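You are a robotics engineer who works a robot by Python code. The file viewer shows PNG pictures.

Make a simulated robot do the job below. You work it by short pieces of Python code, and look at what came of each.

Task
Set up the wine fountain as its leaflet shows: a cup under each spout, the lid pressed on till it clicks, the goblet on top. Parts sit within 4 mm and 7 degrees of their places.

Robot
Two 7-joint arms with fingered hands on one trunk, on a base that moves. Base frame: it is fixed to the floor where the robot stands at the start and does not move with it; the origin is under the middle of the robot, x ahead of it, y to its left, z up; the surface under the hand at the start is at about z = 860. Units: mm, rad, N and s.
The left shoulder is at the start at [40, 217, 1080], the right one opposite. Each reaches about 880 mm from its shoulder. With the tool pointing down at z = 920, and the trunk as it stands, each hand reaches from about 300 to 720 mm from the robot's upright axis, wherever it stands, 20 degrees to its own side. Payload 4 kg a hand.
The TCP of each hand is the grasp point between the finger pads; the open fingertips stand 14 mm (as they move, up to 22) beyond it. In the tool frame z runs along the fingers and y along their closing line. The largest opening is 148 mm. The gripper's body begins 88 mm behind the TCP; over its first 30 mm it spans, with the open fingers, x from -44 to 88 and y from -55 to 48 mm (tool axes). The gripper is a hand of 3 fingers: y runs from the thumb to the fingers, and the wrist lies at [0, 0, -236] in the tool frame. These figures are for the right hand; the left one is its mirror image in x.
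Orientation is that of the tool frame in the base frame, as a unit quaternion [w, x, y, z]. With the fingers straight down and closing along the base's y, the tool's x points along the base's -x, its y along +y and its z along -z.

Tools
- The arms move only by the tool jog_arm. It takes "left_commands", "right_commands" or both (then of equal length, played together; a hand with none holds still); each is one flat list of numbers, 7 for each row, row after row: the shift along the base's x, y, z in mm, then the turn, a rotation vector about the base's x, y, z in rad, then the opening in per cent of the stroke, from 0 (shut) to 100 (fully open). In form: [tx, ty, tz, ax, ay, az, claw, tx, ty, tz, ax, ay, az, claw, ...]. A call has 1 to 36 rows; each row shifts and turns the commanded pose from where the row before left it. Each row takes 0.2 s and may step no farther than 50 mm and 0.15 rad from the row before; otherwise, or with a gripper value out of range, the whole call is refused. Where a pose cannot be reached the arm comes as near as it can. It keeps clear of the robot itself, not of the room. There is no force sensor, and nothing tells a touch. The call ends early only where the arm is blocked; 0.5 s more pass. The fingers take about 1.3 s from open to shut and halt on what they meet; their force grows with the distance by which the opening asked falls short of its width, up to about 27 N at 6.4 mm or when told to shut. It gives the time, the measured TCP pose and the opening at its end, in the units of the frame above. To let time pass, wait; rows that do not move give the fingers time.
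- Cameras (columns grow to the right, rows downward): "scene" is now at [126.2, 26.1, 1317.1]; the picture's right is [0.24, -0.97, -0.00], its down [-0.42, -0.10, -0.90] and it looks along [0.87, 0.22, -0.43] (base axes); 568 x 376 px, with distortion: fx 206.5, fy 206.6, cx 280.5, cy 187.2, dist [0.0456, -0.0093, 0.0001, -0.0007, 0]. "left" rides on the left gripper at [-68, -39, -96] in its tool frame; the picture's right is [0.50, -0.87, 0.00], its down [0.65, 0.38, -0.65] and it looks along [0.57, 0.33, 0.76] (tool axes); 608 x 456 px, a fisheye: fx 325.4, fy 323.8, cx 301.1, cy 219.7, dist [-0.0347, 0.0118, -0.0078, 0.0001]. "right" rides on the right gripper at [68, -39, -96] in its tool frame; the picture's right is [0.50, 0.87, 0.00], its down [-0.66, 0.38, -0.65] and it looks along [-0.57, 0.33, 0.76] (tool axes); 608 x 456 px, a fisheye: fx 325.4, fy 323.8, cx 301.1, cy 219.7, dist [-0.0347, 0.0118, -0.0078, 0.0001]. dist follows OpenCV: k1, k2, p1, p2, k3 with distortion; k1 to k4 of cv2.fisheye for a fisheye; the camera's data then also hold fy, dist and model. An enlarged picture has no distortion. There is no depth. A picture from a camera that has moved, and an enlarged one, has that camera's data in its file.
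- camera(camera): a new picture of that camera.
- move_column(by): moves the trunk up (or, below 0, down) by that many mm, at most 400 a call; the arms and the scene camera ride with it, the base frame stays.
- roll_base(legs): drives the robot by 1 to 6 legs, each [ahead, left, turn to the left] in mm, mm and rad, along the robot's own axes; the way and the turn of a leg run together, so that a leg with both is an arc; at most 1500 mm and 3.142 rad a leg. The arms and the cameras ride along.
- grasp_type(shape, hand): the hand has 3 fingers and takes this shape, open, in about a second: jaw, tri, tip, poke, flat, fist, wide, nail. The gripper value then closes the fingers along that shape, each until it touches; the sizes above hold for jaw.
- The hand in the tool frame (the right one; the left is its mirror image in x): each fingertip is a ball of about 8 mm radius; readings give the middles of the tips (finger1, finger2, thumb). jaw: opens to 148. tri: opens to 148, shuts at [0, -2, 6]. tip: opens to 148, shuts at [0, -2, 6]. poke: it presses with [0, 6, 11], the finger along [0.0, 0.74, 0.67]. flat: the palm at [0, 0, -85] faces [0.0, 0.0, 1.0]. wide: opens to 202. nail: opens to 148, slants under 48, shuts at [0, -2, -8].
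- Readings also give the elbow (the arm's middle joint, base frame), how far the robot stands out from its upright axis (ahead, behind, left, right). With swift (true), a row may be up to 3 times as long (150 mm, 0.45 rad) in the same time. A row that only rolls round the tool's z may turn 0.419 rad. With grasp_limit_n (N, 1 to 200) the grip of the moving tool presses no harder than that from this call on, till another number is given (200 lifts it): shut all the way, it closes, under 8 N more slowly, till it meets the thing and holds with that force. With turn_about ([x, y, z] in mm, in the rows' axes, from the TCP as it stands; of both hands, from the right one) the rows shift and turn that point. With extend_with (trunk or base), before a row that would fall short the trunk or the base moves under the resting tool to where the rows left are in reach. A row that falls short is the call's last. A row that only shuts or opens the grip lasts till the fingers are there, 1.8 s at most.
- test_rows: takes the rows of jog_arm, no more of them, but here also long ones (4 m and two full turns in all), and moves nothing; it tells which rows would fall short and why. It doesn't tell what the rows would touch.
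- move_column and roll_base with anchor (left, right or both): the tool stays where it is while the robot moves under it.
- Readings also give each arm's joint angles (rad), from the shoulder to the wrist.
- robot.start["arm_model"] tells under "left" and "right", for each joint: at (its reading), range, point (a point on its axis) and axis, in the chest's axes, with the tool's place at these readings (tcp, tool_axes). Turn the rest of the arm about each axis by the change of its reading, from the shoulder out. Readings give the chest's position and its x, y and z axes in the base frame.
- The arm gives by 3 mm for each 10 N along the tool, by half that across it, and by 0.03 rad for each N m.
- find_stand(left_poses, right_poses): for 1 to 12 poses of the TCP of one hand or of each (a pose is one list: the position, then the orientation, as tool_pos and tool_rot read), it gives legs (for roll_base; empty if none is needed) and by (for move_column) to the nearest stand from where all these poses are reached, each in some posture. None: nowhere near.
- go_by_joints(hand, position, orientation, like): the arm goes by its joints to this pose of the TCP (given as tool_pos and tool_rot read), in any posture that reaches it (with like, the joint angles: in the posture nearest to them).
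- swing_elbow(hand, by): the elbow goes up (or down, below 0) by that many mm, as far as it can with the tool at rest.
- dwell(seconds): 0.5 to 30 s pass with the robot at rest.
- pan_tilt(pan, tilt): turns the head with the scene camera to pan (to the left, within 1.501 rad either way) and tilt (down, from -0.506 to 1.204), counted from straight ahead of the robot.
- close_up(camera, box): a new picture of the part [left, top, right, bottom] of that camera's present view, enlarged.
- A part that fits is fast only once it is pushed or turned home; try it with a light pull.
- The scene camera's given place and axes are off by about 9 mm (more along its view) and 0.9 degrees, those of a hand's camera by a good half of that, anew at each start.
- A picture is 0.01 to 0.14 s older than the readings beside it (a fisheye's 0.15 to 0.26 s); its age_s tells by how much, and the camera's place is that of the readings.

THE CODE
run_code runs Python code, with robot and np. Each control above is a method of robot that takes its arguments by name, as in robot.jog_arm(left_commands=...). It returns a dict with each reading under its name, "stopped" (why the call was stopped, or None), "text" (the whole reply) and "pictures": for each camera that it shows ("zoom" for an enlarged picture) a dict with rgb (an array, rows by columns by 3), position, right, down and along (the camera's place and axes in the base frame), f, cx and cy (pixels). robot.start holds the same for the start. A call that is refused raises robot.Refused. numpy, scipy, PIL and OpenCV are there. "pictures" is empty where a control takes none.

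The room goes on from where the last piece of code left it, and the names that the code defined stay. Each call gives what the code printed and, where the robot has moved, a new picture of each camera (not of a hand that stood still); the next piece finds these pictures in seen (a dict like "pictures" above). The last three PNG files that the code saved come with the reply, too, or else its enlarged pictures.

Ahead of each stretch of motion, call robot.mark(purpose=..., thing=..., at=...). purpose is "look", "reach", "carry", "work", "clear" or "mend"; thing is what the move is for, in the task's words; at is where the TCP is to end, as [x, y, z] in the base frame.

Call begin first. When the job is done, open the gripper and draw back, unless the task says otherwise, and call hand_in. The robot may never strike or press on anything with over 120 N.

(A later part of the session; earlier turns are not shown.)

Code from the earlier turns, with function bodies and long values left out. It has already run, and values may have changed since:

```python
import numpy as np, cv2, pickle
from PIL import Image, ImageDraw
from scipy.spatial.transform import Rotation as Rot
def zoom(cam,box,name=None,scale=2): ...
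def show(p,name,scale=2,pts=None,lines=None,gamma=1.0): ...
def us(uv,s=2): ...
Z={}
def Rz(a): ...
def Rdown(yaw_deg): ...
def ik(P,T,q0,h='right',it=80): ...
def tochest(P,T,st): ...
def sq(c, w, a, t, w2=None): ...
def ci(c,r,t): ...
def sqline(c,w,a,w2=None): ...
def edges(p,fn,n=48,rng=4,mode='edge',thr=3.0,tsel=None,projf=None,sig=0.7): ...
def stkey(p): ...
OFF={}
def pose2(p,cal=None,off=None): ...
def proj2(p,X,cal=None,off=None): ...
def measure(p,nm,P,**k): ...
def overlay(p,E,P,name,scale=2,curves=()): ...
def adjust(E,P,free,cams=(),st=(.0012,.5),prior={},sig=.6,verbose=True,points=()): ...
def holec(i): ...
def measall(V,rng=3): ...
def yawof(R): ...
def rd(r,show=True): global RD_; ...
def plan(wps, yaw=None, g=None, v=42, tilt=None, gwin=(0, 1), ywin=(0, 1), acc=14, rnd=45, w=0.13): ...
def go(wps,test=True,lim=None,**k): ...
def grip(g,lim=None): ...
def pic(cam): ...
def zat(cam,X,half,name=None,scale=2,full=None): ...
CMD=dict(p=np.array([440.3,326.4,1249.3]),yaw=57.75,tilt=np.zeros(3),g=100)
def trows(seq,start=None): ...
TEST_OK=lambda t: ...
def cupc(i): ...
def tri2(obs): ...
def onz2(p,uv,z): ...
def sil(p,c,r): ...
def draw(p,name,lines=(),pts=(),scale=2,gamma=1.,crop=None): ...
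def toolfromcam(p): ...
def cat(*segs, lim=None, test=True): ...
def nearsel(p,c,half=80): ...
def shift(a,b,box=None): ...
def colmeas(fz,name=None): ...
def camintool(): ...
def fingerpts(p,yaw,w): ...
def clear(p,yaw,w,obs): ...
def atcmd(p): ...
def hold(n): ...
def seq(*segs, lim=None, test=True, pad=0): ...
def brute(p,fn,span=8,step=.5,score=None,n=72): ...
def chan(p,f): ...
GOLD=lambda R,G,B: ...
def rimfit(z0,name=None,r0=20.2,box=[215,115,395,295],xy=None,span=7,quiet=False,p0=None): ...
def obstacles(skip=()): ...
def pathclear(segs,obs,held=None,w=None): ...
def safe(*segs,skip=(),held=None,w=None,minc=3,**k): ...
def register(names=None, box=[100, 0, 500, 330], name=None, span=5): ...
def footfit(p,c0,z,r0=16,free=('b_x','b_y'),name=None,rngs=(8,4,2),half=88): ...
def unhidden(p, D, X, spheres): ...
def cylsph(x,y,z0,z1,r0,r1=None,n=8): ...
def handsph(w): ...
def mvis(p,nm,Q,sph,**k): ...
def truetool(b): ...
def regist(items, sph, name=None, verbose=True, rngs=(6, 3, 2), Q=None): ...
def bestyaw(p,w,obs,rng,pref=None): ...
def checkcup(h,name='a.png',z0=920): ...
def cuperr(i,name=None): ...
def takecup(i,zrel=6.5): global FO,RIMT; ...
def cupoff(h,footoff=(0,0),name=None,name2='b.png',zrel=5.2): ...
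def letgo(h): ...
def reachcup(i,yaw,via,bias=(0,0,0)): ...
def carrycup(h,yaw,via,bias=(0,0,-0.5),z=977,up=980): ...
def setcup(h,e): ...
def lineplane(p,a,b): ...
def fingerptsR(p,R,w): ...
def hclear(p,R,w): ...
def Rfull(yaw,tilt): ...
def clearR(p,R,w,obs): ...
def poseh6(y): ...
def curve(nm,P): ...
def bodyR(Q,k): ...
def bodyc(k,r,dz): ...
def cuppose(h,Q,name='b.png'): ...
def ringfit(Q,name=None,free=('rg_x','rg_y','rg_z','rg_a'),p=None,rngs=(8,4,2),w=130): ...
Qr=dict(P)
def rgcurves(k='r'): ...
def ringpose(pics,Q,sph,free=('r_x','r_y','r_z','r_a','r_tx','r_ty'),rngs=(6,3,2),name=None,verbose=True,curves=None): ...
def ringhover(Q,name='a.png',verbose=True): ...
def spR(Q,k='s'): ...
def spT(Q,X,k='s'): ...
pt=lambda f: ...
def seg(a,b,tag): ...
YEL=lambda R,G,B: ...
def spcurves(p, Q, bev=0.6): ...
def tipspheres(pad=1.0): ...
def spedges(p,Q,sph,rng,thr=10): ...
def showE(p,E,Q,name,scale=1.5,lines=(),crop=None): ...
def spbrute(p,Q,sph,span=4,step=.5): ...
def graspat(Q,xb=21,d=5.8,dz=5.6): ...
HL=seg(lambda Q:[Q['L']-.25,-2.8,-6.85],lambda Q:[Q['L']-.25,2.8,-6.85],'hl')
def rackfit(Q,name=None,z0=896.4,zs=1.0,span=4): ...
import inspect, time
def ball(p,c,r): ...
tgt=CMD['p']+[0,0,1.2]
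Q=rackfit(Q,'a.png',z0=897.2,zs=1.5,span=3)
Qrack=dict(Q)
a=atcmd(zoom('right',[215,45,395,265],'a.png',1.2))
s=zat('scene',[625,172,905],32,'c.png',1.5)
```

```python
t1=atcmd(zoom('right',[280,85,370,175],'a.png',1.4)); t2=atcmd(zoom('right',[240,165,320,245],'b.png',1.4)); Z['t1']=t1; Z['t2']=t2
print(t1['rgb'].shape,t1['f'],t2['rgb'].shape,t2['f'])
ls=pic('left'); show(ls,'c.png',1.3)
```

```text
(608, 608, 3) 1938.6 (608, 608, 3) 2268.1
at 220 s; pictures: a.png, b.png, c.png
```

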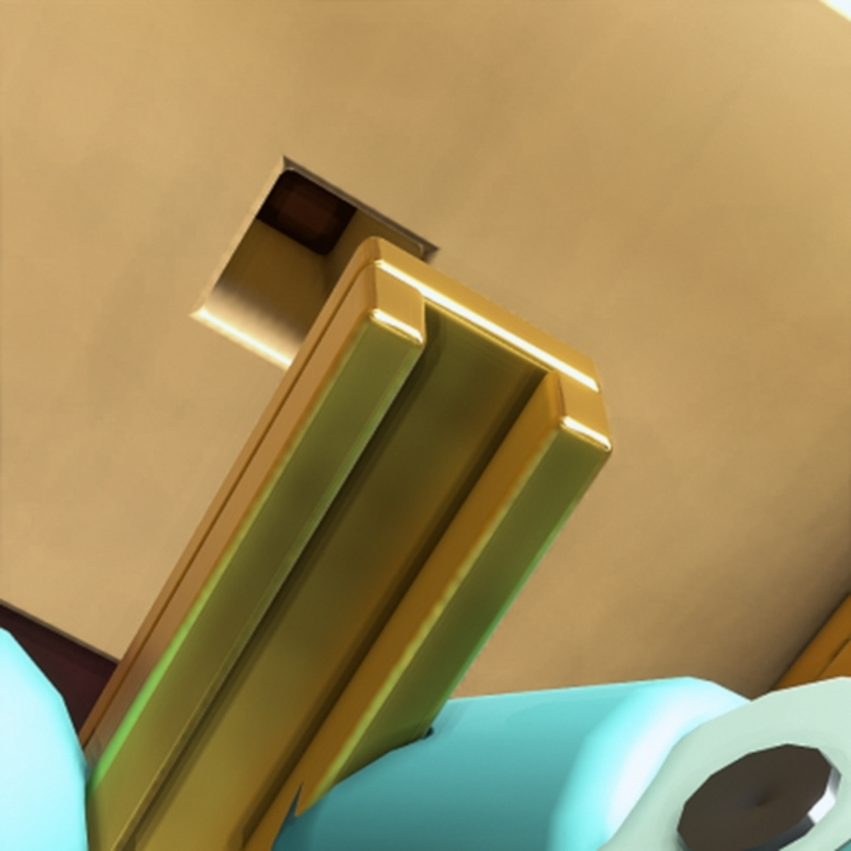

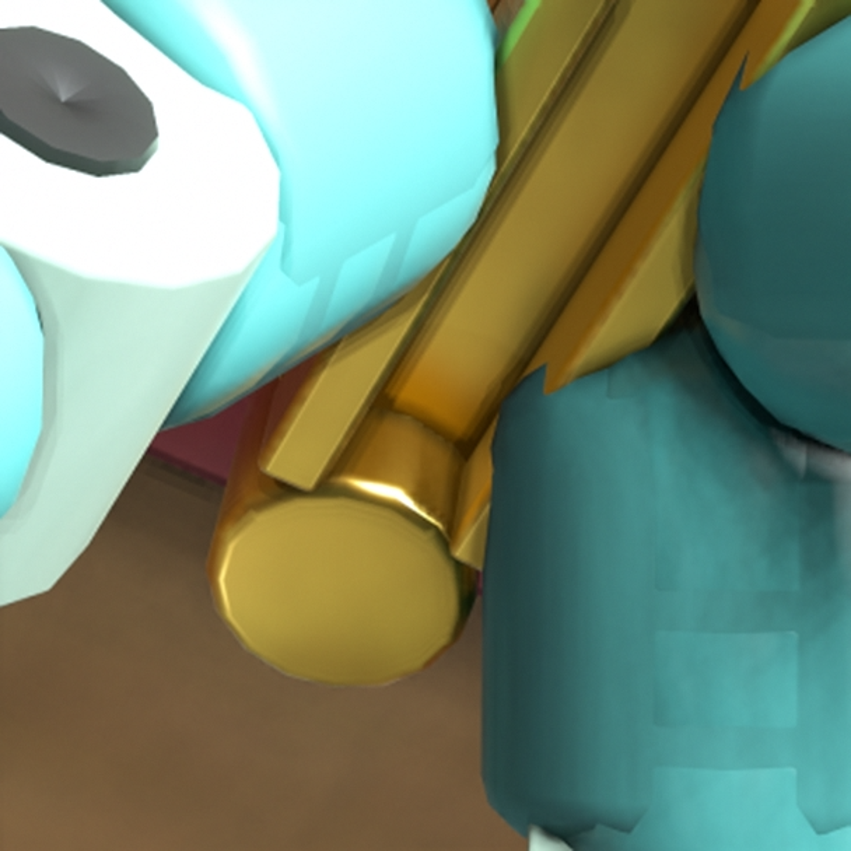

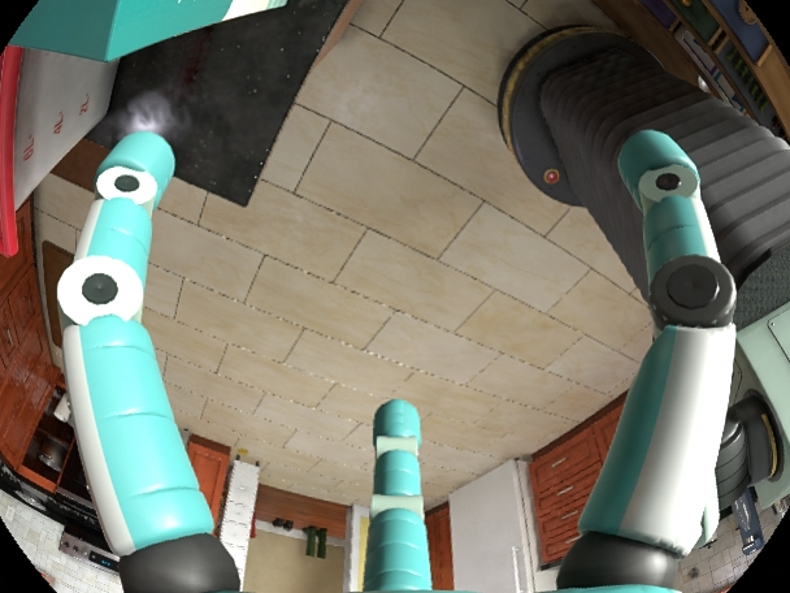

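```python
OFF.pop(stkey(t1),None)
for z in (886.3,887.0,887.6):
    c=[onz2(t1,us(uv,1.4),z) for uv in [(284,155),(439,250),(191,317)]]
    ctr=(c[1]+c[2])/2; print(z,'centre',ctr,'sides',np.linalg.norm(c[1]-c[0]),np.linalg.norm(c[2]-c[0]),'az',np.degrees(np.arctan2(*(c[0]-c[2])[1::-1])), 'in spout',spR(Qrack).T@(ctr-[Qrack['s_x'],Qrack['s_y'],Qrack['s_z']]))
    ci_=[onz2(t1,us(uv,1.4),z-0.3) for uv in [(288,168),(424,250),(203,310)]]
    print('   inner',np.linalg.norm(ci_[1]-ci_[0]),np.linalg.norm(ci_[2]-ci_[0]))
a=Z['sp0lift']; 
print(a['rgb'].shape,[onz2(a,us(uv,1.2),887.0) for uv in [(325,0),(172,318)]])
show(Z['sp0'],'a.png',1.3)
print({k:v for k,v in Z['sp0'].items() if k!='rgb'})
```

```text
886.3 centre [644.78 175.62 886.3 ] sides 10.047278111573139 10.2232080843866 az -1.1456666343843345 in spout [ 39.21   0.34 -11.38]
   inner 8.805624204758784 9.077903591698552
887.0 centre [645.01 175.77 887.  ] sides 9.999971929969218 10.17507356149955 az -1.1456666343842616 in spout [ 39.43   0.51 -10.68]
   inner 8.76424766655674 9.035247646359297
887.6 centre [645.2  175.91 887.6 ] sides 9.959423774308693 10.133815399024888 az -1.1456666343844337 in spout [ 39.61   0.65 -10.08]
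   inner 8.728782062383518 8.99868540749706
(608, 608, 3) [array([672.14, 201.1 , 887.  ]), array([620.21, 202.67, 887.  ])]
{'position': array([ 690.63,  206.47, 1022.  ]), 'right': array([ 0.47, -0.88, -0.  ]), 'down': array([-0.67, -0.36,  0.65]), 'along': array([-0.57, -0.31, -0.76]), 'f': 984.7, 'cx': 289.8, 'cy': 494.3, 'age_s': 0.195, 'cam': 'right', '_R': array([[ 0.47, -0.67, -0.57],
       [-0.88, -0.36, -0.31],
       [-0.  ,  0.65, -0.76]]), '_k': ('right', np.float64(690.6), np.float64(206.5), np.float64(1022.0), np.float64(-0.5743), np.float64(-0.3091), np.float64(-0.7581)), 'yel': {'position': array([ 690.63,  206.47, 1022.  ]), 'right': array([ 0.47, -0.88, -0.  ]), 'down': array([-0.67, -0.36,  0.65]), 'along': array([-0.57, -0.31, -0.76]), 'f': 984.7, 'cx': 289.8, 'cy': 494.3, 'age_s': 0.195, 'rgb': array([[[54, 54, 54],
        [54, 54, 54],
        [53, 53, 53],
        ...,
        [29, 29, 29],
        [30, 30, 30],
        [31, 31, 31]],

       [[53, 53, 53],
        [53, 53, 53],
        [54, 54, 54],
        ...,
        [28, 28, 28],
        [30, 30, 30],
        [31, 31, 31]],

       [[53, 53, 53],
        [53, 53, 53],
        [54, 54, 54],
        ...,
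        [31, 31, 31],
        [30, 30, 30],
        [32, 32, 32]],

       ...,

       [[66, 66, 66],
        [65, 65, 65],
        [66, 66, 66],
        ...,
        [21, 21, 21],
        [15, 15, 15],
        [15, 15, 15]],

       [[65, 65, 65],
        [66, 66, 66],
        [66, 66, 66],
        ...,
        [21, 21, 21],
        [20, 20, 20],
        [21, 21, 21]],

       [[68, 68, 68],
        [68, 68, 68],
        [67, 67, 67],
        ...,
        [25, 25, 25],
        [25, 25, 25],
        [22, 22, 22]]], shape=(608, 608, 3), dtype=uint8), 'cam': 'right', '_R': array([[ 0.47, -0.67, -0.57],
       [-0.88, -0.36, -0.31],
       [-0.  ,  0.65, -0.76]]), '_k': ('right', np.float64(690.6), np.float64(206.5), np.float64(1022.0), np.float64(-0.5743), np.float64(-0.3091), np.float64(-0.7581)), 'g0.7': array([[[53.77, 53.77, 53.77],
        [53.67, 53.67, 53.67],
        [53.56, 53.56, 53.56],
        ...,
        [28.91, 28.91, 28.91],
        [29.95, 29.95, 29.95],
        [30.77, 30.77, 30.77]],

       [[53.23, 53.23, 53.23],
        [53.35, 53.35, 53.35],
        [53.88, 53.88, 53.88],
        ...,
        [29.  , 29.  , 29.  ],
        [30.01, 30.01, 30.01],
        [30.93, 30.93, 30.93]],

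       [[53.19, 53.19, 53.19],
        [53.28, 53.28, 53.28],
        [53.95, 53.95, 53.95],
        ...,
        [30.08, 30.08, 30.08],
        [30.45, 30.45, 30.45],
        [31.37, 31.37, 31.37]],

       ...,

       [[65.74, 65.74, 65.74],
        [65.6 , 65.6 , 65.6 ],
        [65.71, 65.71, 65.71],
        ...,
        [20.04, 20.04, 20.04],
        [17.88, 17.88, 17.88],
        [16.74, 16.74, 16.74]],

       [[65.94, 65.94, 65.94],
        [66.14, 66.14, 66.14],
        [66.19, 66.19, 66.19],
        ...,
        [21.45, 21.45, 21.45],
        [20.41, 20.41, 20.41],
        [19.98, 19.98, 19.98]],

       [[67.37, 67.37, 67.37],
        [67.33, 67.33, 67.33],
        [66.92, 66.92, 66.92],
        ...,
        [23.72, 23.72, 23.72],
        [23.42, 23.42, 23.42],
        [22.19, 22.19, 22.19]]], shape=(608, 608, 3), dtype=float32)}}
at 220 s; pictures: a.png
```

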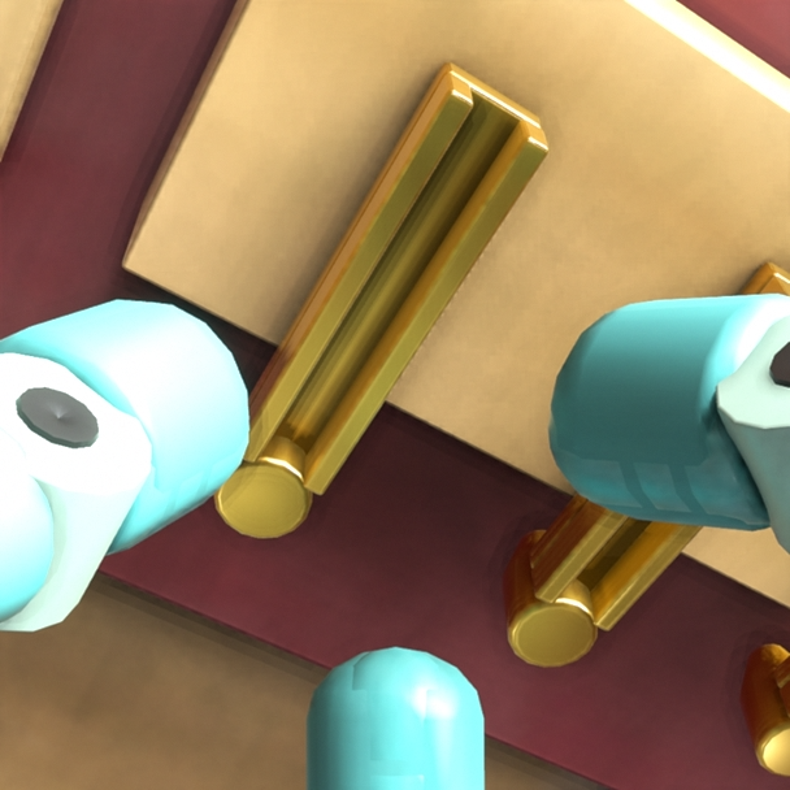

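```python
m=mvis(t1,HL,Q,tipspheres(),rng=30,n=6,thr=10,mode='ridge'); print(type(m),m)
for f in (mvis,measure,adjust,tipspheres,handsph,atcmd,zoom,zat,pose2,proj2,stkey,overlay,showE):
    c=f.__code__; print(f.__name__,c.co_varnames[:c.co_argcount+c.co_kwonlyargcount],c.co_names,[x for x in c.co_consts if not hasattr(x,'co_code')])
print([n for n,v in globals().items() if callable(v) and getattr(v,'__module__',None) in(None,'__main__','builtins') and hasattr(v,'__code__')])
Image.new('RGB',(4,4)).save('t.png')
```

```text
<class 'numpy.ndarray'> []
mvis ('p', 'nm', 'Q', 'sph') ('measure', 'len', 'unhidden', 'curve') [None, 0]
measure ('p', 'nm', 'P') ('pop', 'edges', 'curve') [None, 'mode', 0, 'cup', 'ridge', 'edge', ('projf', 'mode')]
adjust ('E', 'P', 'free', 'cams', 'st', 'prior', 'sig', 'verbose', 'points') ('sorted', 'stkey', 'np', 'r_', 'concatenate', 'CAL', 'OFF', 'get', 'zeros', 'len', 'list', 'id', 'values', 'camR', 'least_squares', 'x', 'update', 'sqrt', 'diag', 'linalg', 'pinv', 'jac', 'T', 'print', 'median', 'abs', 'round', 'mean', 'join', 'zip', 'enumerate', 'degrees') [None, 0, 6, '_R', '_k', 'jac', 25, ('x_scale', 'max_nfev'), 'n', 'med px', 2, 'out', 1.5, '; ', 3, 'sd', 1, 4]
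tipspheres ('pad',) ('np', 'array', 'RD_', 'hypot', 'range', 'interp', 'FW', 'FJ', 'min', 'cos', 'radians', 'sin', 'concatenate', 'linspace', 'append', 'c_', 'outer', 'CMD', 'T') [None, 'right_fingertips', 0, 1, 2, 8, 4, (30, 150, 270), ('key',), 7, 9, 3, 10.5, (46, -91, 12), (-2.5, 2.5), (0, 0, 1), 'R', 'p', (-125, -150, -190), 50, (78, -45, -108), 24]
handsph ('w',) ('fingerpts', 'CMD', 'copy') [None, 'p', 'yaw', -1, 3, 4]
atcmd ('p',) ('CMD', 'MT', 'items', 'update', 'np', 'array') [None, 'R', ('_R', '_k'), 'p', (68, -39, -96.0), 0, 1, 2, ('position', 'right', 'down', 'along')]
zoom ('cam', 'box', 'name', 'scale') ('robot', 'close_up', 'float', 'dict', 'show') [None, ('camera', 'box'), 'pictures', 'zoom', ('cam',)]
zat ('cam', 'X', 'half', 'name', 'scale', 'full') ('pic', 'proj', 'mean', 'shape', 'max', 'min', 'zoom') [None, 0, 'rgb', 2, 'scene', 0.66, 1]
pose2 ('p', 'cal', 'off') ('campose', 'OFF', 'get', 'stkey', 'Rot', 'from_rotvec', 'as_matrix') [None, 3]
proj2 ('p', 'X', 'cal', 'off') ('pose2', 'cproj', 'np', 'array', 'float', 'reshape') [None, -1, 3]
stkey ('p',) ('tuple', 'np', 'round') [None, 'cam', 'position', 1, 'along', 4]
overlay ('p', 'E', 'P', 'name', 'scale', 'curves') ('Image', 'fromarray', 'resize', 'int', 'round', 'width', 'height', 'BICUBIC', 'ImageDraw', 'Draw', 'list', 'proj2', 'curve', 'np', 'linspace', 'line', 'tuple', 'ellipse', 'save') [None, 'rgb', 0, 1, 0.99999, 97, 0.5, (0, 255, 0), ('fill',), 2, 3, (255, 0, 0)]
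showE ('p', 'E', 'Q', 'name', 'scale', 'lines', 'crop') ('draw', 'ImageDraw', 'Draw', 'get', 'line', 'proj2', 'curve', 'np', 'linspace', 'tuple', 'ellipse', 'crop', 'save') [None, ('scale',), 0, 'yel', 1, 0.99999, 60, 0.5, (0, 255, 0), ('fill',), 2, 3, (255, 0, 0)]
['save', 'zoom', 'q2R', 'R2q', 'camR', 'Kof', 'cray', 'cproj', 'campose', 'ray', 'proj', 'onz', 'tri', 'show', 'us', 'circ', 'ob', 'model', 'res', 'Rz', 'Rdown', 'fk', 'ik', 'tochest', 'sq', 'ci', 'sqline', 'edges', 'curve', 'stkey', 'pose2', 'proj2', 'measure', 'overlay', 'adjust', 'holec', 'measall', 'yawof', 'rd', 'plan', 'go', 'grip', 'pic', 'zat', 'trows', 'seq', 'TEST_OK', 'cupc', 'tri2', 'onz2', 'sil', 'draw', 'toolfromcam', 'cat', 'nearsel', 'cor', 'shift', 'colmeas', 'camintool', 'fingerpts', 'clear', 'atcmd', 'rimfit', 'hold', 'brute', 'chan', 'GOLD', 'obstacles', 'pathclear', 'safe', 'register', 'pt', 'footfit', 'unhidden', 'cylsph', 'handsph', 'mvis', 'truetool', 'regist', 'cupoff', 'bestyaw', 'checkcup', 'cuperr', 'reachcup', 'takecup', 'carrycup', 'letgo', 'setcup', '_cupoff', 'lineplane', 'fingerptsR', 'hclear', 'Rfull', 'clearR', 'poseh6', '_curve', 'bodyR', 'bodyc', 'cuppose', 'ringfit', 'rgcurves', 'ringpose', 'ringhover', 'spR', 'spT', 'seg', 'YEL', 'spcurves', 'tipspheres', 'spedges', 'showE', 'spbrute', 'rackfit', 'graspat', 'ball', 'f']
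at 220 s; pictures: none, as the robot has not moved
```

```python
from scipy.ndimage import gaussian_filter, map_coordinates
from scipy.optimize import least_squares
DM=dict(L=52.4,W=5.95,Wi=3.0,H=10.1,h=6.3,x0=4.2,hr=6.0,hz=0.,b=0.6,pw=4.,pl=8.,px=40.,hd=15.)
def sboxes(D): return dict(base=([0,-D['W'],-D['H']],[D['L'],D['W'],-D['h']]),rp=([D['x0'],D['Wi'],-D['h']],[D['L'],D['W'],0]),rm=([D['x0'],-D['W'],-D['h']],[D['L'],-D['Wi'],0]),
    peg=([D['px']-D['pw'],-D['pw'],-D['H']-D['pl']],[D['px']+D['pw'],D['pw'],-D['H']]))
def sedge(D,key,cam,t):
    # body-frame points of one model edge, as seen from cam (body frame); returns points, outward normals, kind
    b=D['b']
    if key[0]=='head':
        a=np.arctan2(-cam[1],-cam[0])+np.radians(75)*(2*t-1); e=np.c_[np.cos(a),np.sin(a),0*a]; u=np.c_[-np.sin(a),np.cos(a),0*a]
        c=e*(D['hr']-b)+[0,0,D['hz']-b]; n=np.cross(u,cam-c); n/=np.linalg.norm(n,axis=1)[:,None]; n*=np.sign(((e+[0,0,1])*n).sum(1))[:,None]
        return c+b*n,n,'occ'
    if key[0]=='hside':
        a=np.arctan2(cam[1],cam[0])+key[1]*np.arccos(D['hr']/np.hypot(cam[0],cam[1])); e=np.array([np.cos(a),np.sin(a),0])
        return e*D['hr']+np.outer(-1.5-t*(D['hd']-3.5),[0,0,1]),np.tile(e,(len(t),1)),'occ'
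    nm,ax,s1,s2=key; lo,hi=[np.array(v,float) for v in sboxes(D)[nm]]; j,k=[i for i in range(3) if i!=ax]
    c=np.zeros((len(t),3)); m=min(1.0,(hi[ax]-lo[ax])*.28); c[:,ax]=lo[ax]+m+t*(hi[ax]-lo[ax]-2*m); c[:,j]=hi[j]-b if s1>0 else lo[j]+b; c[:,k]=hi[k]-b if s2>0 else lo[k]+b
    n1=np.eye(3)[j]*s1; n2=np.eye(3)[k]*s2; v=cam-c.mean(0); f1,f2=v@n1>0,v@n2>0
    if not(f1 or f2): return c,c,None
    if f1 and f2: n=(n1+n2)/2**.5; return c+b*n,np.tile(n1-n2,(len(t),1)),'crease'
    n=np.cross(np.eye(3)[ax],cam-c); n/=np.linalg.norm(n,axis=1)[:,None]; n*=np.sign(n@(n1+n2))[:,None]
    return c+b*n,n,'occ'
def shit(D,X,d,tmin,tmax,shrink=.25):
    # does the ray X+t*d meet the spout?
    hit=np.zeros(len(X),bool); d=np.where(np.abs(d)<1e-9,1e-9,d)
    for lo,hi in sboxes(D).values():
        a=(np.array(lo)+shrink-X)/d; b_=(np.array(hi)-shrink-X)/d; t0=np.maximum(np.minimum(a,b_).max(1),tmin); t1=np.minimum(np.maximum(a,b_).min(1),tmax); hit|=t0<t1
    A=(d[:,:2]**2).sum(1); B=(X[:,:2]*d[:,:2]).sum(1); C=(X[:,:2]**2).sum(1)-(D['hr']-shrink)**2; q=B*B-A*C; s=np.sqrt(np.maximum(q,0))
    za=(-D['hd']-4-X[:,2])/d[:,2]; zb=(D['hz']-shrink-X[:,2])/d[:,2]
    t0=np.maximum.reduce([(-B-s)/A,np.minimum(za,zb),np.full(len(X),tmin)]); t1=np.minimum.reduce([(-B+s)/A,np.maximum(za,zb),np.full(len(X),tmax)])
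    return hit|((q>0)&(t0<t1))
SKEYS=[('head',),('hside',1),('hside',-1)]+[(nm,ax,s1,s2) for nm in('base','rp','rm','peg') for ax in range(3) for s1 in(-1,1) for s2 in(-1,1)]
def skeep(k):
    if k[0] in('head','hside'): return True
    nm,ax,s1,s2=k
    if nm in('rp','rm') and ax<2 and s2<0: return False
    if nm=='peg' and ax<2 and s2>0: return False
    if nm=='base' and ((ax==0 and s2>0) or (ax>0 and s1<0)): return False
    return True
SKEYS=[k for k in SKEYS if skeep(k)]
def smooth(p,s=.8):
    k='_sm%g'%s
    if k not in p: p[k]=gaussian_filter(p['rgb'].astype(np.float32),(s,s,0))
    return p[k]
def samp(im,UV): return np.stack([map_coordinates(im[:,:,c],[UV[...,1],UV[...,0]],order=1,mode='nearest') for c in range(3)],-1)
def goldness(c): return (np.minimum(c[...,0],c[...,1]*1.5)-c[...,2])/(c.max(-1)+25)
def isteal(c): return (c[...,1]-c[...,0]>8)&(c[...,2]-c[...,0]>-2)
def sitems(p,Q,D,step=1.0,keys=None):
    R,C=pose2(p); cam=spR(Q).T@(C-[Q['s_x'],Q['s_y'],Q['s_z']]); out=[]; Hh,Ww=p['rgb'].shape[:2]
    for key in keys or SKEYS:
        X,_,kind=sedge(D,key,cam,np.array([0,.5,1.]))
        if kind is None: continue
        ln=np.linalg.norm(X[1]-X[0])+np.linalg.norm(X[2]-X[1]); t=np.linspace(0,1,max(3,int(ln/step)+1)); X,n,kind=sedge(D,key,cam,t)
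        d=cam-X; d/=np.linalg.norm(d,axis=1)[:,None]; vis=~shit(D,X+(.25*n if kind=='occ' else 0),d,.3,500)
        sil=~shit(D,X+.7*n,-d,-500,500,0.) if kind=='occ' else np.zeros(len(t),bool)
        uv=proj2(p,spT(Q,X)); tg=proj2(p,spT(Q,sedge(D,key,cam,t+1e-3)[0]))-uv; tg/=np.linalg.norm(tg,axis=1)[:,None]; nn=np.c_[-tg[:,1],tg[:,0]]
        nn*=np.sign(((proj2(p,spT(Q,X+.2*n))-uv)*nn).sum(1)+1e-12)[:,None]
        vis&=(uv[:,0]>6)&(uv[:,0]<Ww-7)&(uv[:,1]>6)&(uv[:,1]<Hh-7)
        for s in (True,False):
            m=vis&(sil==s)
            if m.sum()>=2: out.append(dict(p=p,key=key,cam=cam,t=t[m],uv=uv[m],nn=nn[m],kind='sil' if s else kind,ppm=p['f']/np.linalg.norm(cam-X.mean(0))))
    return out
def smeas(p,Q,D,rng,step=1.0,keys=None,kinds=('sil','occ','crease'),sph=None,thr=1.):
    # rng in mm
    im=smooth(p); out=[]
    for e in sitems(p,Q,D,step,keys):
        if e['kind'] not in kinds: continue
        r=max(rng*e['ppm'],1.5); pad=max(2.,.3*e['ppm']); s=np.arange(-r-pad,r+pad+.01,.5); c=samp(im,e['uv'][:,None]+s[None,:,None]*e['nn'][:,None])
        g=np.linalg.norm(np.gradient(c,.5,axis=1),axis=2)
        if e['kind']=='sil':
            gg=-np.gradient(goldness(c),.5,axis=1); sc=gg*150; th=3*thr
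        else: sc=g; th=3.5*thr
        sc=sc*(np.abs(s)<=r); i=sc.argmax(1); k=np.arange(len(i)); ok=(sc[k,i]>th)&(np.abs(s[i])<r-.4)&~isteal(c).any(1)
        if e['kind']=='sil':
            ok&=goldness(c[k,np.maximum(i-int(2*pad),0)])>.25
            w=np.abs(s[None]-s[i][:,None])<=1.5; sc=g*w; i=sc.argmax(1); sc=g
        i=np.clip(i,1,len(s)-2); a,b_,c_=sc[k,i-1],sc[k,i],sc[k,i+1]; o=s[i]+.5*np.clip(.5*(a-c_)/np.minimum(a-2*b_+c_,-1e-6),-1,1)
        if sph is not None: ok&=unhidden(p,spT(Q,sedge(D,e['key'],e['cam'],e['t'])[0]),sph)
        if ok.sum()>=2: out.append(dict(e,t=e['t'][ok],uv=(e['uv']+o[:,None]*e['nn'])[ok],nn=e['nn'][ok]))
    return out
def sres(e,Q,D): return ((proj2(e['p'],spT(Q,sedge(D,e['key'],e['cam'],e['t'])[0]))-e['uv'])*e['nn']).sum(1)
def sshow(p,M,Q,D,name,scale=1.4,crop=None,extra=()):
    im=draw(p,None,lines=extra,scale=scale); d=ImageDraw.Draw(im)
    for e in sitems(p,Q,D,.25):
        for u,v in (e['uv']+.5)*scale-.5: d.point((u,v),fill={'sil':(0,0,255),'occ':(0,255,255),'crease':(255,255,255)}[e['kind']])
    for e in M:
        if e['p'] is p:
            for u,v in (e['uv']+.5)*scale-.5: d.ellipse([u-1,v-1,u+1,v+1],fill=(255,0,0))
    if crop: im=im.crop(crop)
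    if name: im.save(name)
    return im
PK=['s_x','s_y','s_z','s_a','s_roll','s_pitch']
# start from a few hand-picked points
Qh=dict(Q); Qh['s_z']+=30
pts=[(t1,us((374,316),1.4),[52.2,5.7,-.2]),(t1,us((420,342),1.4),[52.2,3.2,-.2]),(t1,us((566,422),1.4),[52.2,-3.2,-.2]),(t1,us((608,448),1.4),[52.2,-5.7,-.2]),(t1,us((380,262),1.4),[52.2,5.7,-6.5]),(t1,us((597,388),1.4),[52.2,-5.7,-6.5]),(t2,us((341,590),1.4),[0,0,0]),(t2,us((262,469),1.4),[4.2,5.8,0]),(t2,us((316,490),1.4),[4.2,3.2,0])]
def f_(x):
    q=dict(Qh,**dict(zip(PK,x))); return np.concatenate([proj2(p,spT(q,X))[0]-np.ravel(uv) for p,uv,X in pts])
r=least_squares(f_,[Qh[k] for k in PK],x_scale=[1,1,1,.02,.02,.02]); Qh.update(zip(PK,r.x)); print(r.x[:3],np.degrees(r.x[3:]),r.fun.round(1))
M=smeas(t1,Qh,DM,.5)+smeas(t2,Qh,DM,.5)
sshow(t1,M,Qh,DM,'a.png',1.6); sshow(t2,M,Qh,DM,'b.png',1.6);
```

```text
[605.82 176.35 928.29] [ 0.   -3.77  0.44] [-0.2 -1.4  4.8  1.5 -4.7 -1.8  1.5  0.2 -4.2 -0.4  2.6  2.3  0.5 -1.6 -0.4 -0.7  0.   2. ]
at 220 s; pictures: a.png, b.png
```

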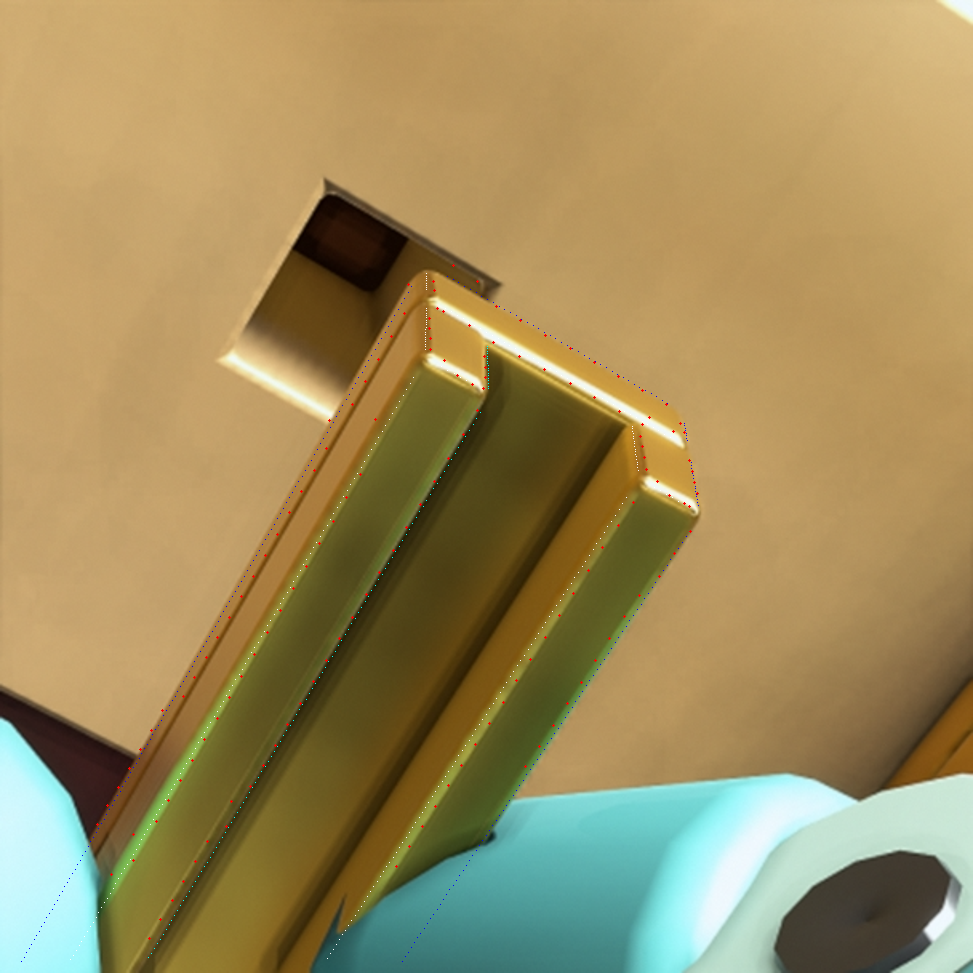

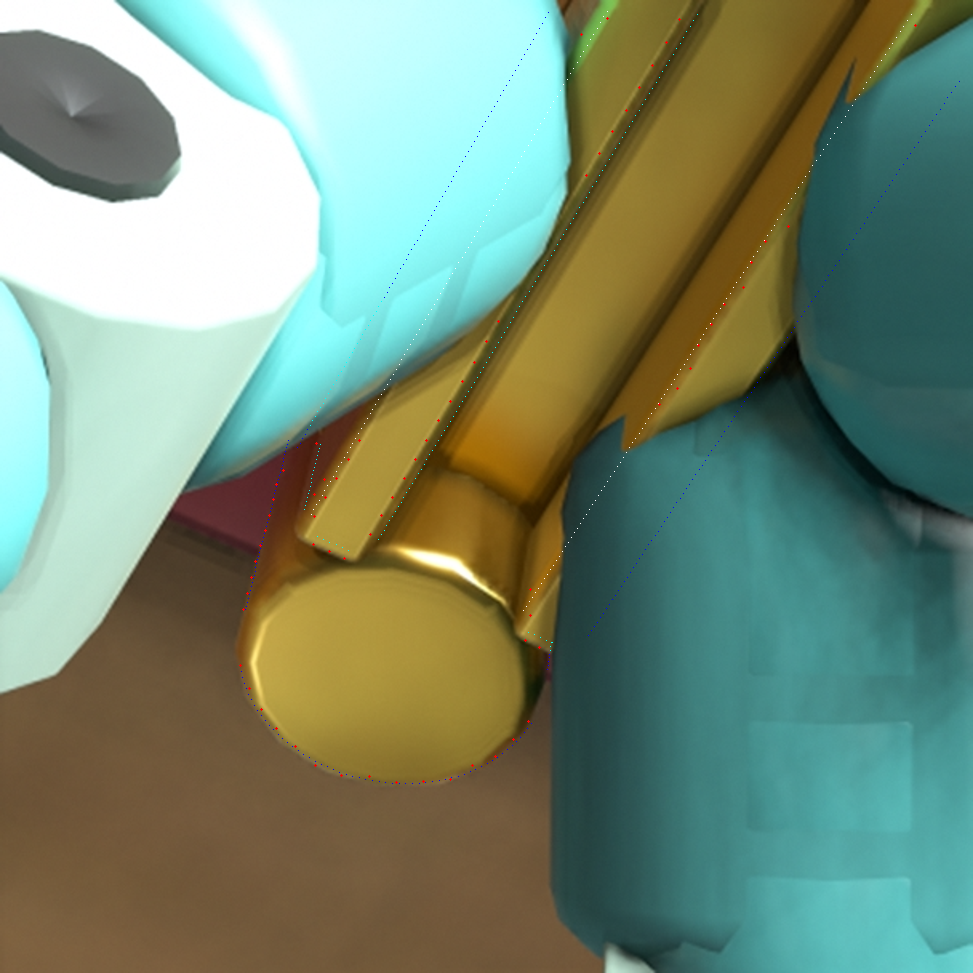

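```python
print(Rot.from_matrix(Rfull(178.3,np.array([1.,0,0]))@Rdown(178.3).T).as_rotvec())
WT={'sil':1.,'occ':.5,'crease':.3}
def sfit(pics,Q,D,rngs=(.8,.5,.35),free=PK,dfree=(),prior={},verbose=True,kinds=('sil','occ','crease'),sph=None):
    for rg in rngs:
        M=[e for p in pics for e in smeas(p,Q,D,rg,kinds=kinds,sph=sph)]
        def f(x):
            q=dict(Q,**dict(zip(free,x))); d=dict(D,**dict(zip(dfree,x[len(free):]))); al=dict(q,**d) if False else {**d,**{k:q[k] for k in PK}}
            r=np.concatenate([sres(e,q,d)/max(.5,.06*e['ppm'])*WT[e['kind']] for e in M]); r=np.sign(r)*np.sqrt(2*np.log1p(r*r/2))
            return np.r_[r,[(al[k]-v)/s for k,(v,s) in prior.items()]]
        x0=[Q[k] for k in free]+[D[k] for k in dfree]
        r=least_squares(f,x0,x_scale=[.02 if k in PK[3:] else 1 for k in list(free)+list(dfree)],max_nfev=20); Q.update(zip(free,r.x)); D.update(zip(dfree,r.x[len(free):]))
    if verbose:
        sd=np.sqrt(np.diag(np.linalg.pinv(r.jac.T@r.jac)))
        print('n',sum(len(e['t']) for e in M),' '.join('%s %.2f(%.2f)'%(k,*((np.degrees(v),np.degrees(s)) if k in PK[3:] else (v,s))) for k,v,s in zip(list(free)+list(dfree),r.x,sd)))
    return M
def sreport(M,Q,D):
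    for e in M: r=sres(e,Q,D)/e['ppm']; print(e['p']['cam'],e['key'],e['kind'],len(r),'%.2f +- %.2f'%(np.median(r),np.std(r)))
def intool(Q): return CMD['R'].T@(np.array([Q['s_x'],Q['s_y'],Q['s_z']])-CMD['p']),CMD['R'].T@spR(Q)
def poseQ(c,R):
    a,pi_,ro=0,0,0
    e=Rot.from_matrix(R).as_euler('ZXY'); return dict(s_x=c[0],s_y=c[1],s_z=c[2],s_a=e[0],s_roll=e[1],s_pitch=e[2])
def fromtool(G): return poseQ(CMD['p']+CMD['R']@G[0],CMD['R']@G[1])
D1=dict(DM); Qh={k:Qh[k] for k in PK}
M=sfit([t1,t2],Qh,D1); sreport(M,Qh,D1); G=intool(Qh); print(G[0])
q0={k:Qrack[k] for k in PK}; q0.update(s_x=605.8,s_y=176.0,s_z=896.4,s_a=np.radians(-1.7)); p0=Z['sp0']; D0=dict(DM)
M0=sfit([p0],q0,D0,rngs=(1.5,.8,.5,.35)); sreport(M0,q0,D0); sshow(p0,M0,q0,D0,'a.png',1.6)
q=dict(Qr); E=ringpose([Z['ringA']],q,np.zeros((0,4))+0 if False else np.array([[0,0,0,1.]]),name='b.png'); print({k:round(q[k],3) for k in('r_x','r_y','r_z')},np.degrees([q['r_a'],q['r_tx'],q['r_ty']]))
```

```text
[ 0.02  0.   -0.  ]
n 206 s_x 605.49(0.05) s_y 176.45(0.03) s_z 927.76(0.08) s_a -0.37(0.05) s_roll -5.95(0.16) s_pitch 1.56(0.24)
right ('base', 0, 1, -1) sil 19 0.03 +- 0.04
right ('base', 1, 1, -1) sil 9 -0.05 +- 0.05
right ('base', 1, 1, 1) crease 8 0.16 +- 0.06
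right ('base', 2, 1, -1) sil 2 0.17 +- 0.00
right ('base', 2, 1, 1) crease 3 -0.00 +- 0.06
right ('rp', 0, -1, 1) occ 27 0.03 +- 0.12
right ('rp', 0, 1, 1) crease 21 0.23 +- 0.15
right ('rp', 1, 1, 1) crease 3 0.23 +- 0.12
right ('rp', 2, 1, -1) occ 5 0.23 +- 0.03
right ('rp', 2, 1, 1) crease 5 -0.02 +- 0.10
right ('rm', 0, -1, 1) sil 13 0.11 +- 0.12
right ('rm', 0, 1, 1) crease 19 0.06 +- 0.03
right ('rm', 1, 1, 1) crease 3 0.02 +- 0.12
right ('rm', 2, 1, -1) sil 4 -0.01 +- 0.04
right ('rm', 2, 1, 1) crease 2 -0.27 +- 0.02
right ('head',) sil 15 -0.00 +- 0.09
right ('hside', 1) sil 10 -0.01 +- 0.06
right ('rp', 0, -1, 1) occ 19 0.16 +- 0.06
right ('rp', 2, -1, 1) occ 3 -0.17 +- 0.02
right ('rm', 0, 1, 1) crease 16 0.21 +- 0.07
[-20.09  -5.05   5.78]
n 277 s_x 604.49(0.04) s_y 177.35(0.03) s_z 896.93(0.09) s_a -1.72(0.06) s_roll -0.13(0.16) s_pitch -0.48(0.22)
right ('head',) sil 13 0.04 +- 0.07
right ('base', 0, 1, -1) sil 43 0.02 +- 0.07
right ('base', 1, 1, -1) sil 10 0.00 +- 0.02
right ('base', 1, 1, 1) crease 9 0.06 +- 0.04
right ('rp', 0, -1, 1) occ 47 0.09 +- 0.06
right ('rp', 0, 1, 1) crease 41 0.15 +- 0.06
right ('rp', 1, -1, 1) occ 2 -0.21 +- 0.05
right ('rp', 1, 1, 1) crease 3 -0.05 +- 0.06
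right ('rp', 2, 1, -1) occ 5 0.00 +- 0.12
right ('rp', 2, 1, 1) crease 3 -0.23 +- 0.05
right ('rm', 0, -1, 1) sil 36 0.00 +- 0.04
right ('rm', 0, 1, 1) crease 45 0.25 +- 0.18
right ('rm', 1, -1, 1) occ 2 -0.19 +- 0.03
right ('rm', 1, 1, 1) crease 3 -0.06 +- 0.07
right ('rm', 2, 1, -1) sil 3 -0.15 +- 0.22
right ('rm', 2, 1, 1) crease 5 -0.26 +- 0.21
right ('peg', 0, 1, -1) sil 7 -0.42 +- 0.24
n 457 med px 0.21 out 0.02
r_x=640.15(0.02); r_y=470.52(0.02); r_z=994.41(0.05); r_a=195.04(0.04); r_tx=-0.00(0.00); r_ty=-0.01(0.00)
{'r_x': np.float64(640.147), 'r_y': np.float64(470.524), 'r_z': np.float64(994.411)} [195.04  -0.17  -0.47]
at 220 s; pictures: a.png, b.png
```

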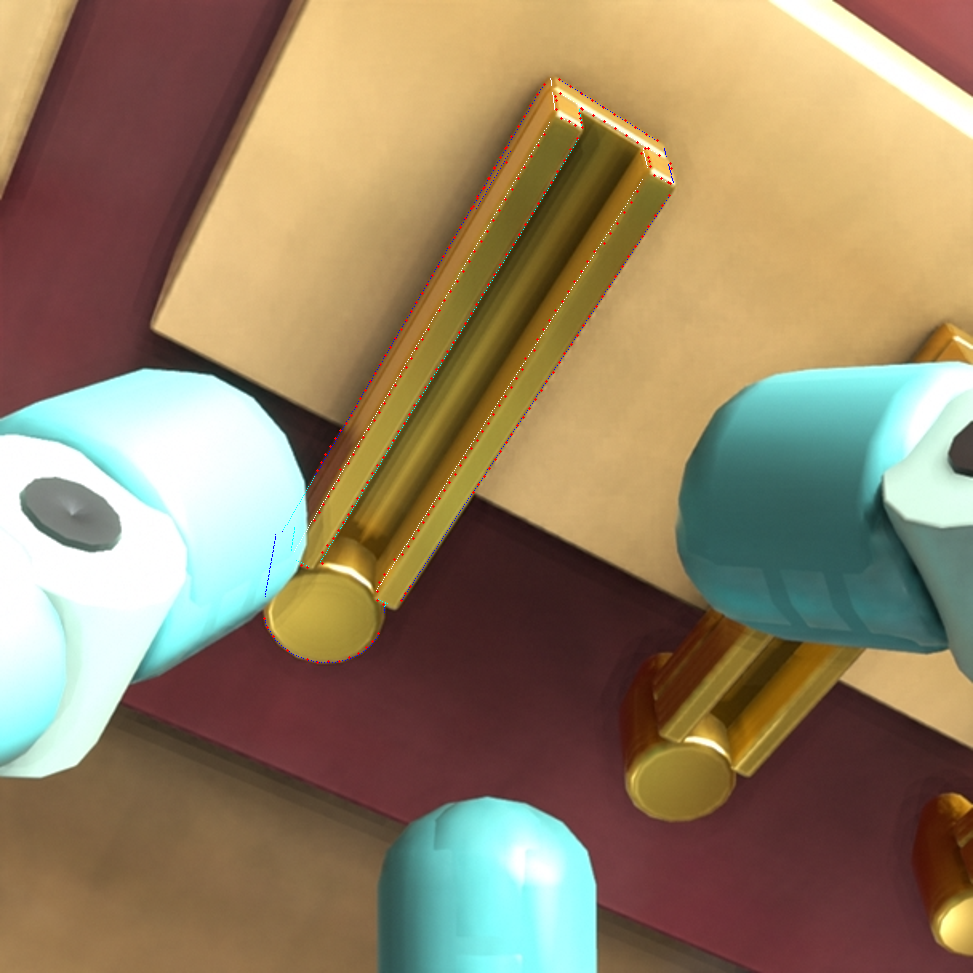

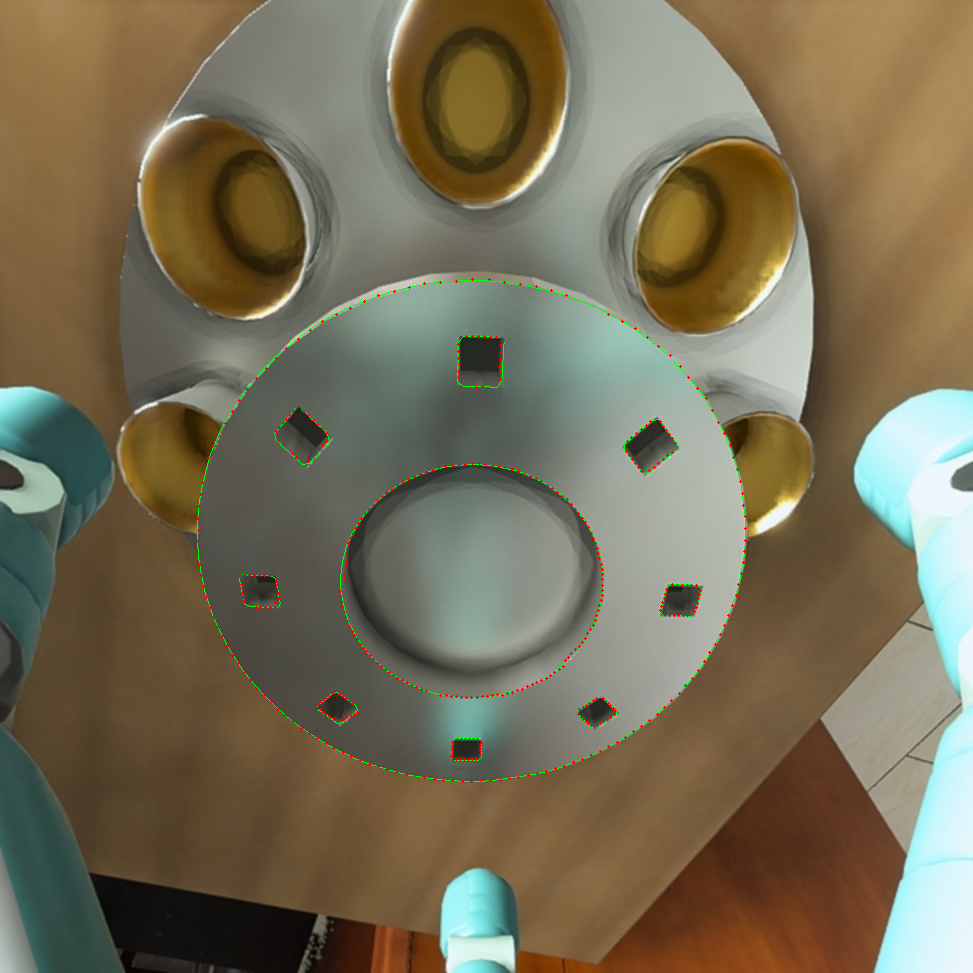

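```python
def yawtilt(R,near):
    z=R[:,2]; ax=np.cross([0,0,-1.],z); s=np.linalg.norm(ax); tv=ax/s*np.arcsin(s) if s>1e-9 else np.zeros(3)
    R0=Rot.from_rotvec(-tv).as_matrix()@R; d=R0@Rdown(near).T
    return near+np.degrees(np.arctan2(d[1,0],d[0,0])),np.degrees(tv)
def seatQ(Qr,az,up=0.):
    # spout pose seated in the ring's hole nearest to azimuth az (deg), raised by up
    k=round((az-np.degrees(Qr['r_a']))/45); Rr=bodyR(Qr,'r')@Rz(k*np.pi/4); c=np.array([Qr['r_x'],Qr['r_y'],Qr['r_z']])
    return poseQ(c+Rr@[50+DM['px'],0,DM['H']+up],Rr@Rz(np.pi))
def toolfor(q,G,near):
    R=spR(q)@G[1].T; y,t=yawtilt(R,near); return np.array([q['s_x'],q['s_y'],q['s_z']])-R@G[0],y,t
Qh.update(s_roll=np.radians(-5.3),s_pitch=np.radians(1.5)); sfit([t1,t2],Qh,D1,rngs=(.4,),free=PK[:4]); G=intool(Qh)
q=seatQ(Qr,285,20); print(q); p,y,t=toolfor(q,G,285); print(p,y,t)
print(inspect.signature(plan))
segs=[([CMD['p']+[0,10,45],np.r_[p[:2]+[-8,-110],1038],p+[0,-15,9],p],dict(yaw=y,tilt=t,v=170))]
print(pathclear(segs,obstacles(()),(36,28),None)); seq(*segs,pad=4,test='only')
```

```text
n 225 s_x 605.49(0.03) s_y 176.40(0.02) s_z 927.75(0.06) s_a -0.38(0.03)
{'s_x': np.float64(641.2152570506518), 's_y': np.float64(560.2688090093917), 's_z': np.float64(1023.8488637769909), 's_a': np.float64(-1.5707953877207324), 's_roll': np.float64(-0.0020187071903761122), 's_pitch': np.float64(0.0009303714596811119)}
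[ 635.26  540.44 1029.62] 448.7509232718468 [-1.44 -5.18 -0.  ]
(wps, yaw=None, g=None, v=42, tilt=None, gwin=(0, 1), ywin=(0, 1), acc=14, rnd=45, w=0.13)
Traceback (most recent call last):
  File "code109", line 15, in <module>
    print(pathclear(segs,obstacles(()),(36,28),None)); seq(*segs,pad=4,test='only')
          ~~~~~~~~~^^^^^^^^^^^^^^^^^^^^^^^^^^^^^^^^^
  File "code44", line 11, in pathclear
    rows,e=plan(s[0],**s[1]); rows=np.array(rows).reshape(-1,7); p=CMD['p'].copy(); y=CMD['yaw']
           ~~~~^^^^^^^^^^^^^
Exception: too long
at 220 s; pictures: none, as the robot has not moved
```

```python
print(bodyR(Qr,'r'))
def seatQ(Qr,az,up=0.):
    k=round((az-np.degrees(Qr['r_a']))/45); Rr=bodyR(Qr,'r')@Rz(Qr['r_a']+k*np.pi/4); c=np.array([Qr['r_x'],Qr['r_y'],Qr['r_z']])
    return poseQ(c+Rr@[50+DM['px'],0,DM['H']+up],Rr@Rz(np.pi))
q=seatQ(Qr,285,20); print(q); p,y,t=toolfor(q,G,285); print(p,y,t)
segs=[([CMD['p']+[0,15,50],np.r_[p[:2]+[-8,-100],1040],p+[0,-12,7],p],dict(yaw=y,tilt=t,v=32,acc=10))]
print(pathclear(segs,obstacles(()),(36,28),None)); seq(*segs,pad=4,test='only')
```

```text
[[ 1.  0.  0.]
 [ 0.  1. -0.]
 [-0.  0.  1.]]
{'s_x': np.float64(664.3277385433009), 's_y': np.float64(383.2872808612372), 's_z': np.float64(1023.6375477506532), 's_a': np.float64(1.830515230038842), 's_roll': np.float64(0.0017120782899220366), 's_pitch': np.float64(-0.0014175889708631928)}
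[ 665.02  403.97 1029.43] 283.63508616974167 [0.14 5.62 0.  ]
clear fingers 20.0 [ 665.02  403.97 1029.43] | held 6.4 [ 665.02  403.97 1029.43]
6.432130520786359
TEST: 25 every row is in reach
right fingertips at the last pose, as now bent (base frame): [[669.0, 411.0, 1024.0], [672.0, 399.0, 1023.0], [648.0, 399.0, 1024.0]]
at 220 s; pictures: scene
```

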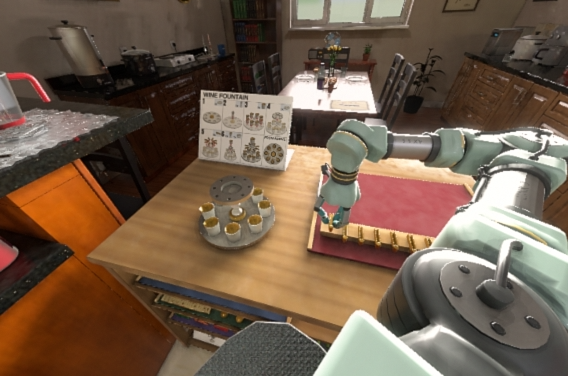

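```python
robot.mark(purpose='carry',thing='spout',at=(p-[0,0,20]).tolist())
seq(*segs,pad=4); print(RD_['right_fingertips'])
s=zat('scene',[655,420,1005],28,'c.png',1.6); Z['h0s']=s
a=atcmd(zoom('right',[170,0,430,260],'a.png',1.5)); Z['h0a']=a
```

```text
t 224.6 stop None | cmd [ 665.02  403.97 1029.43] yaw 283.6 | read-cmd [ 0.88 -0.57 -1.33] [-0.05 -0.15  0.1 ] | w 13.7 q [ 1.8   1.   -1.59  1.61 -2.08  2.14 -2.48] chest z 1166.2
[[8.6, 4.3, 4.3], [-6.4, 5.4, 4.7], [0.2, -18.6, 6.1]]
at 225 s; pictures: scene, right, c.png, a.png
```

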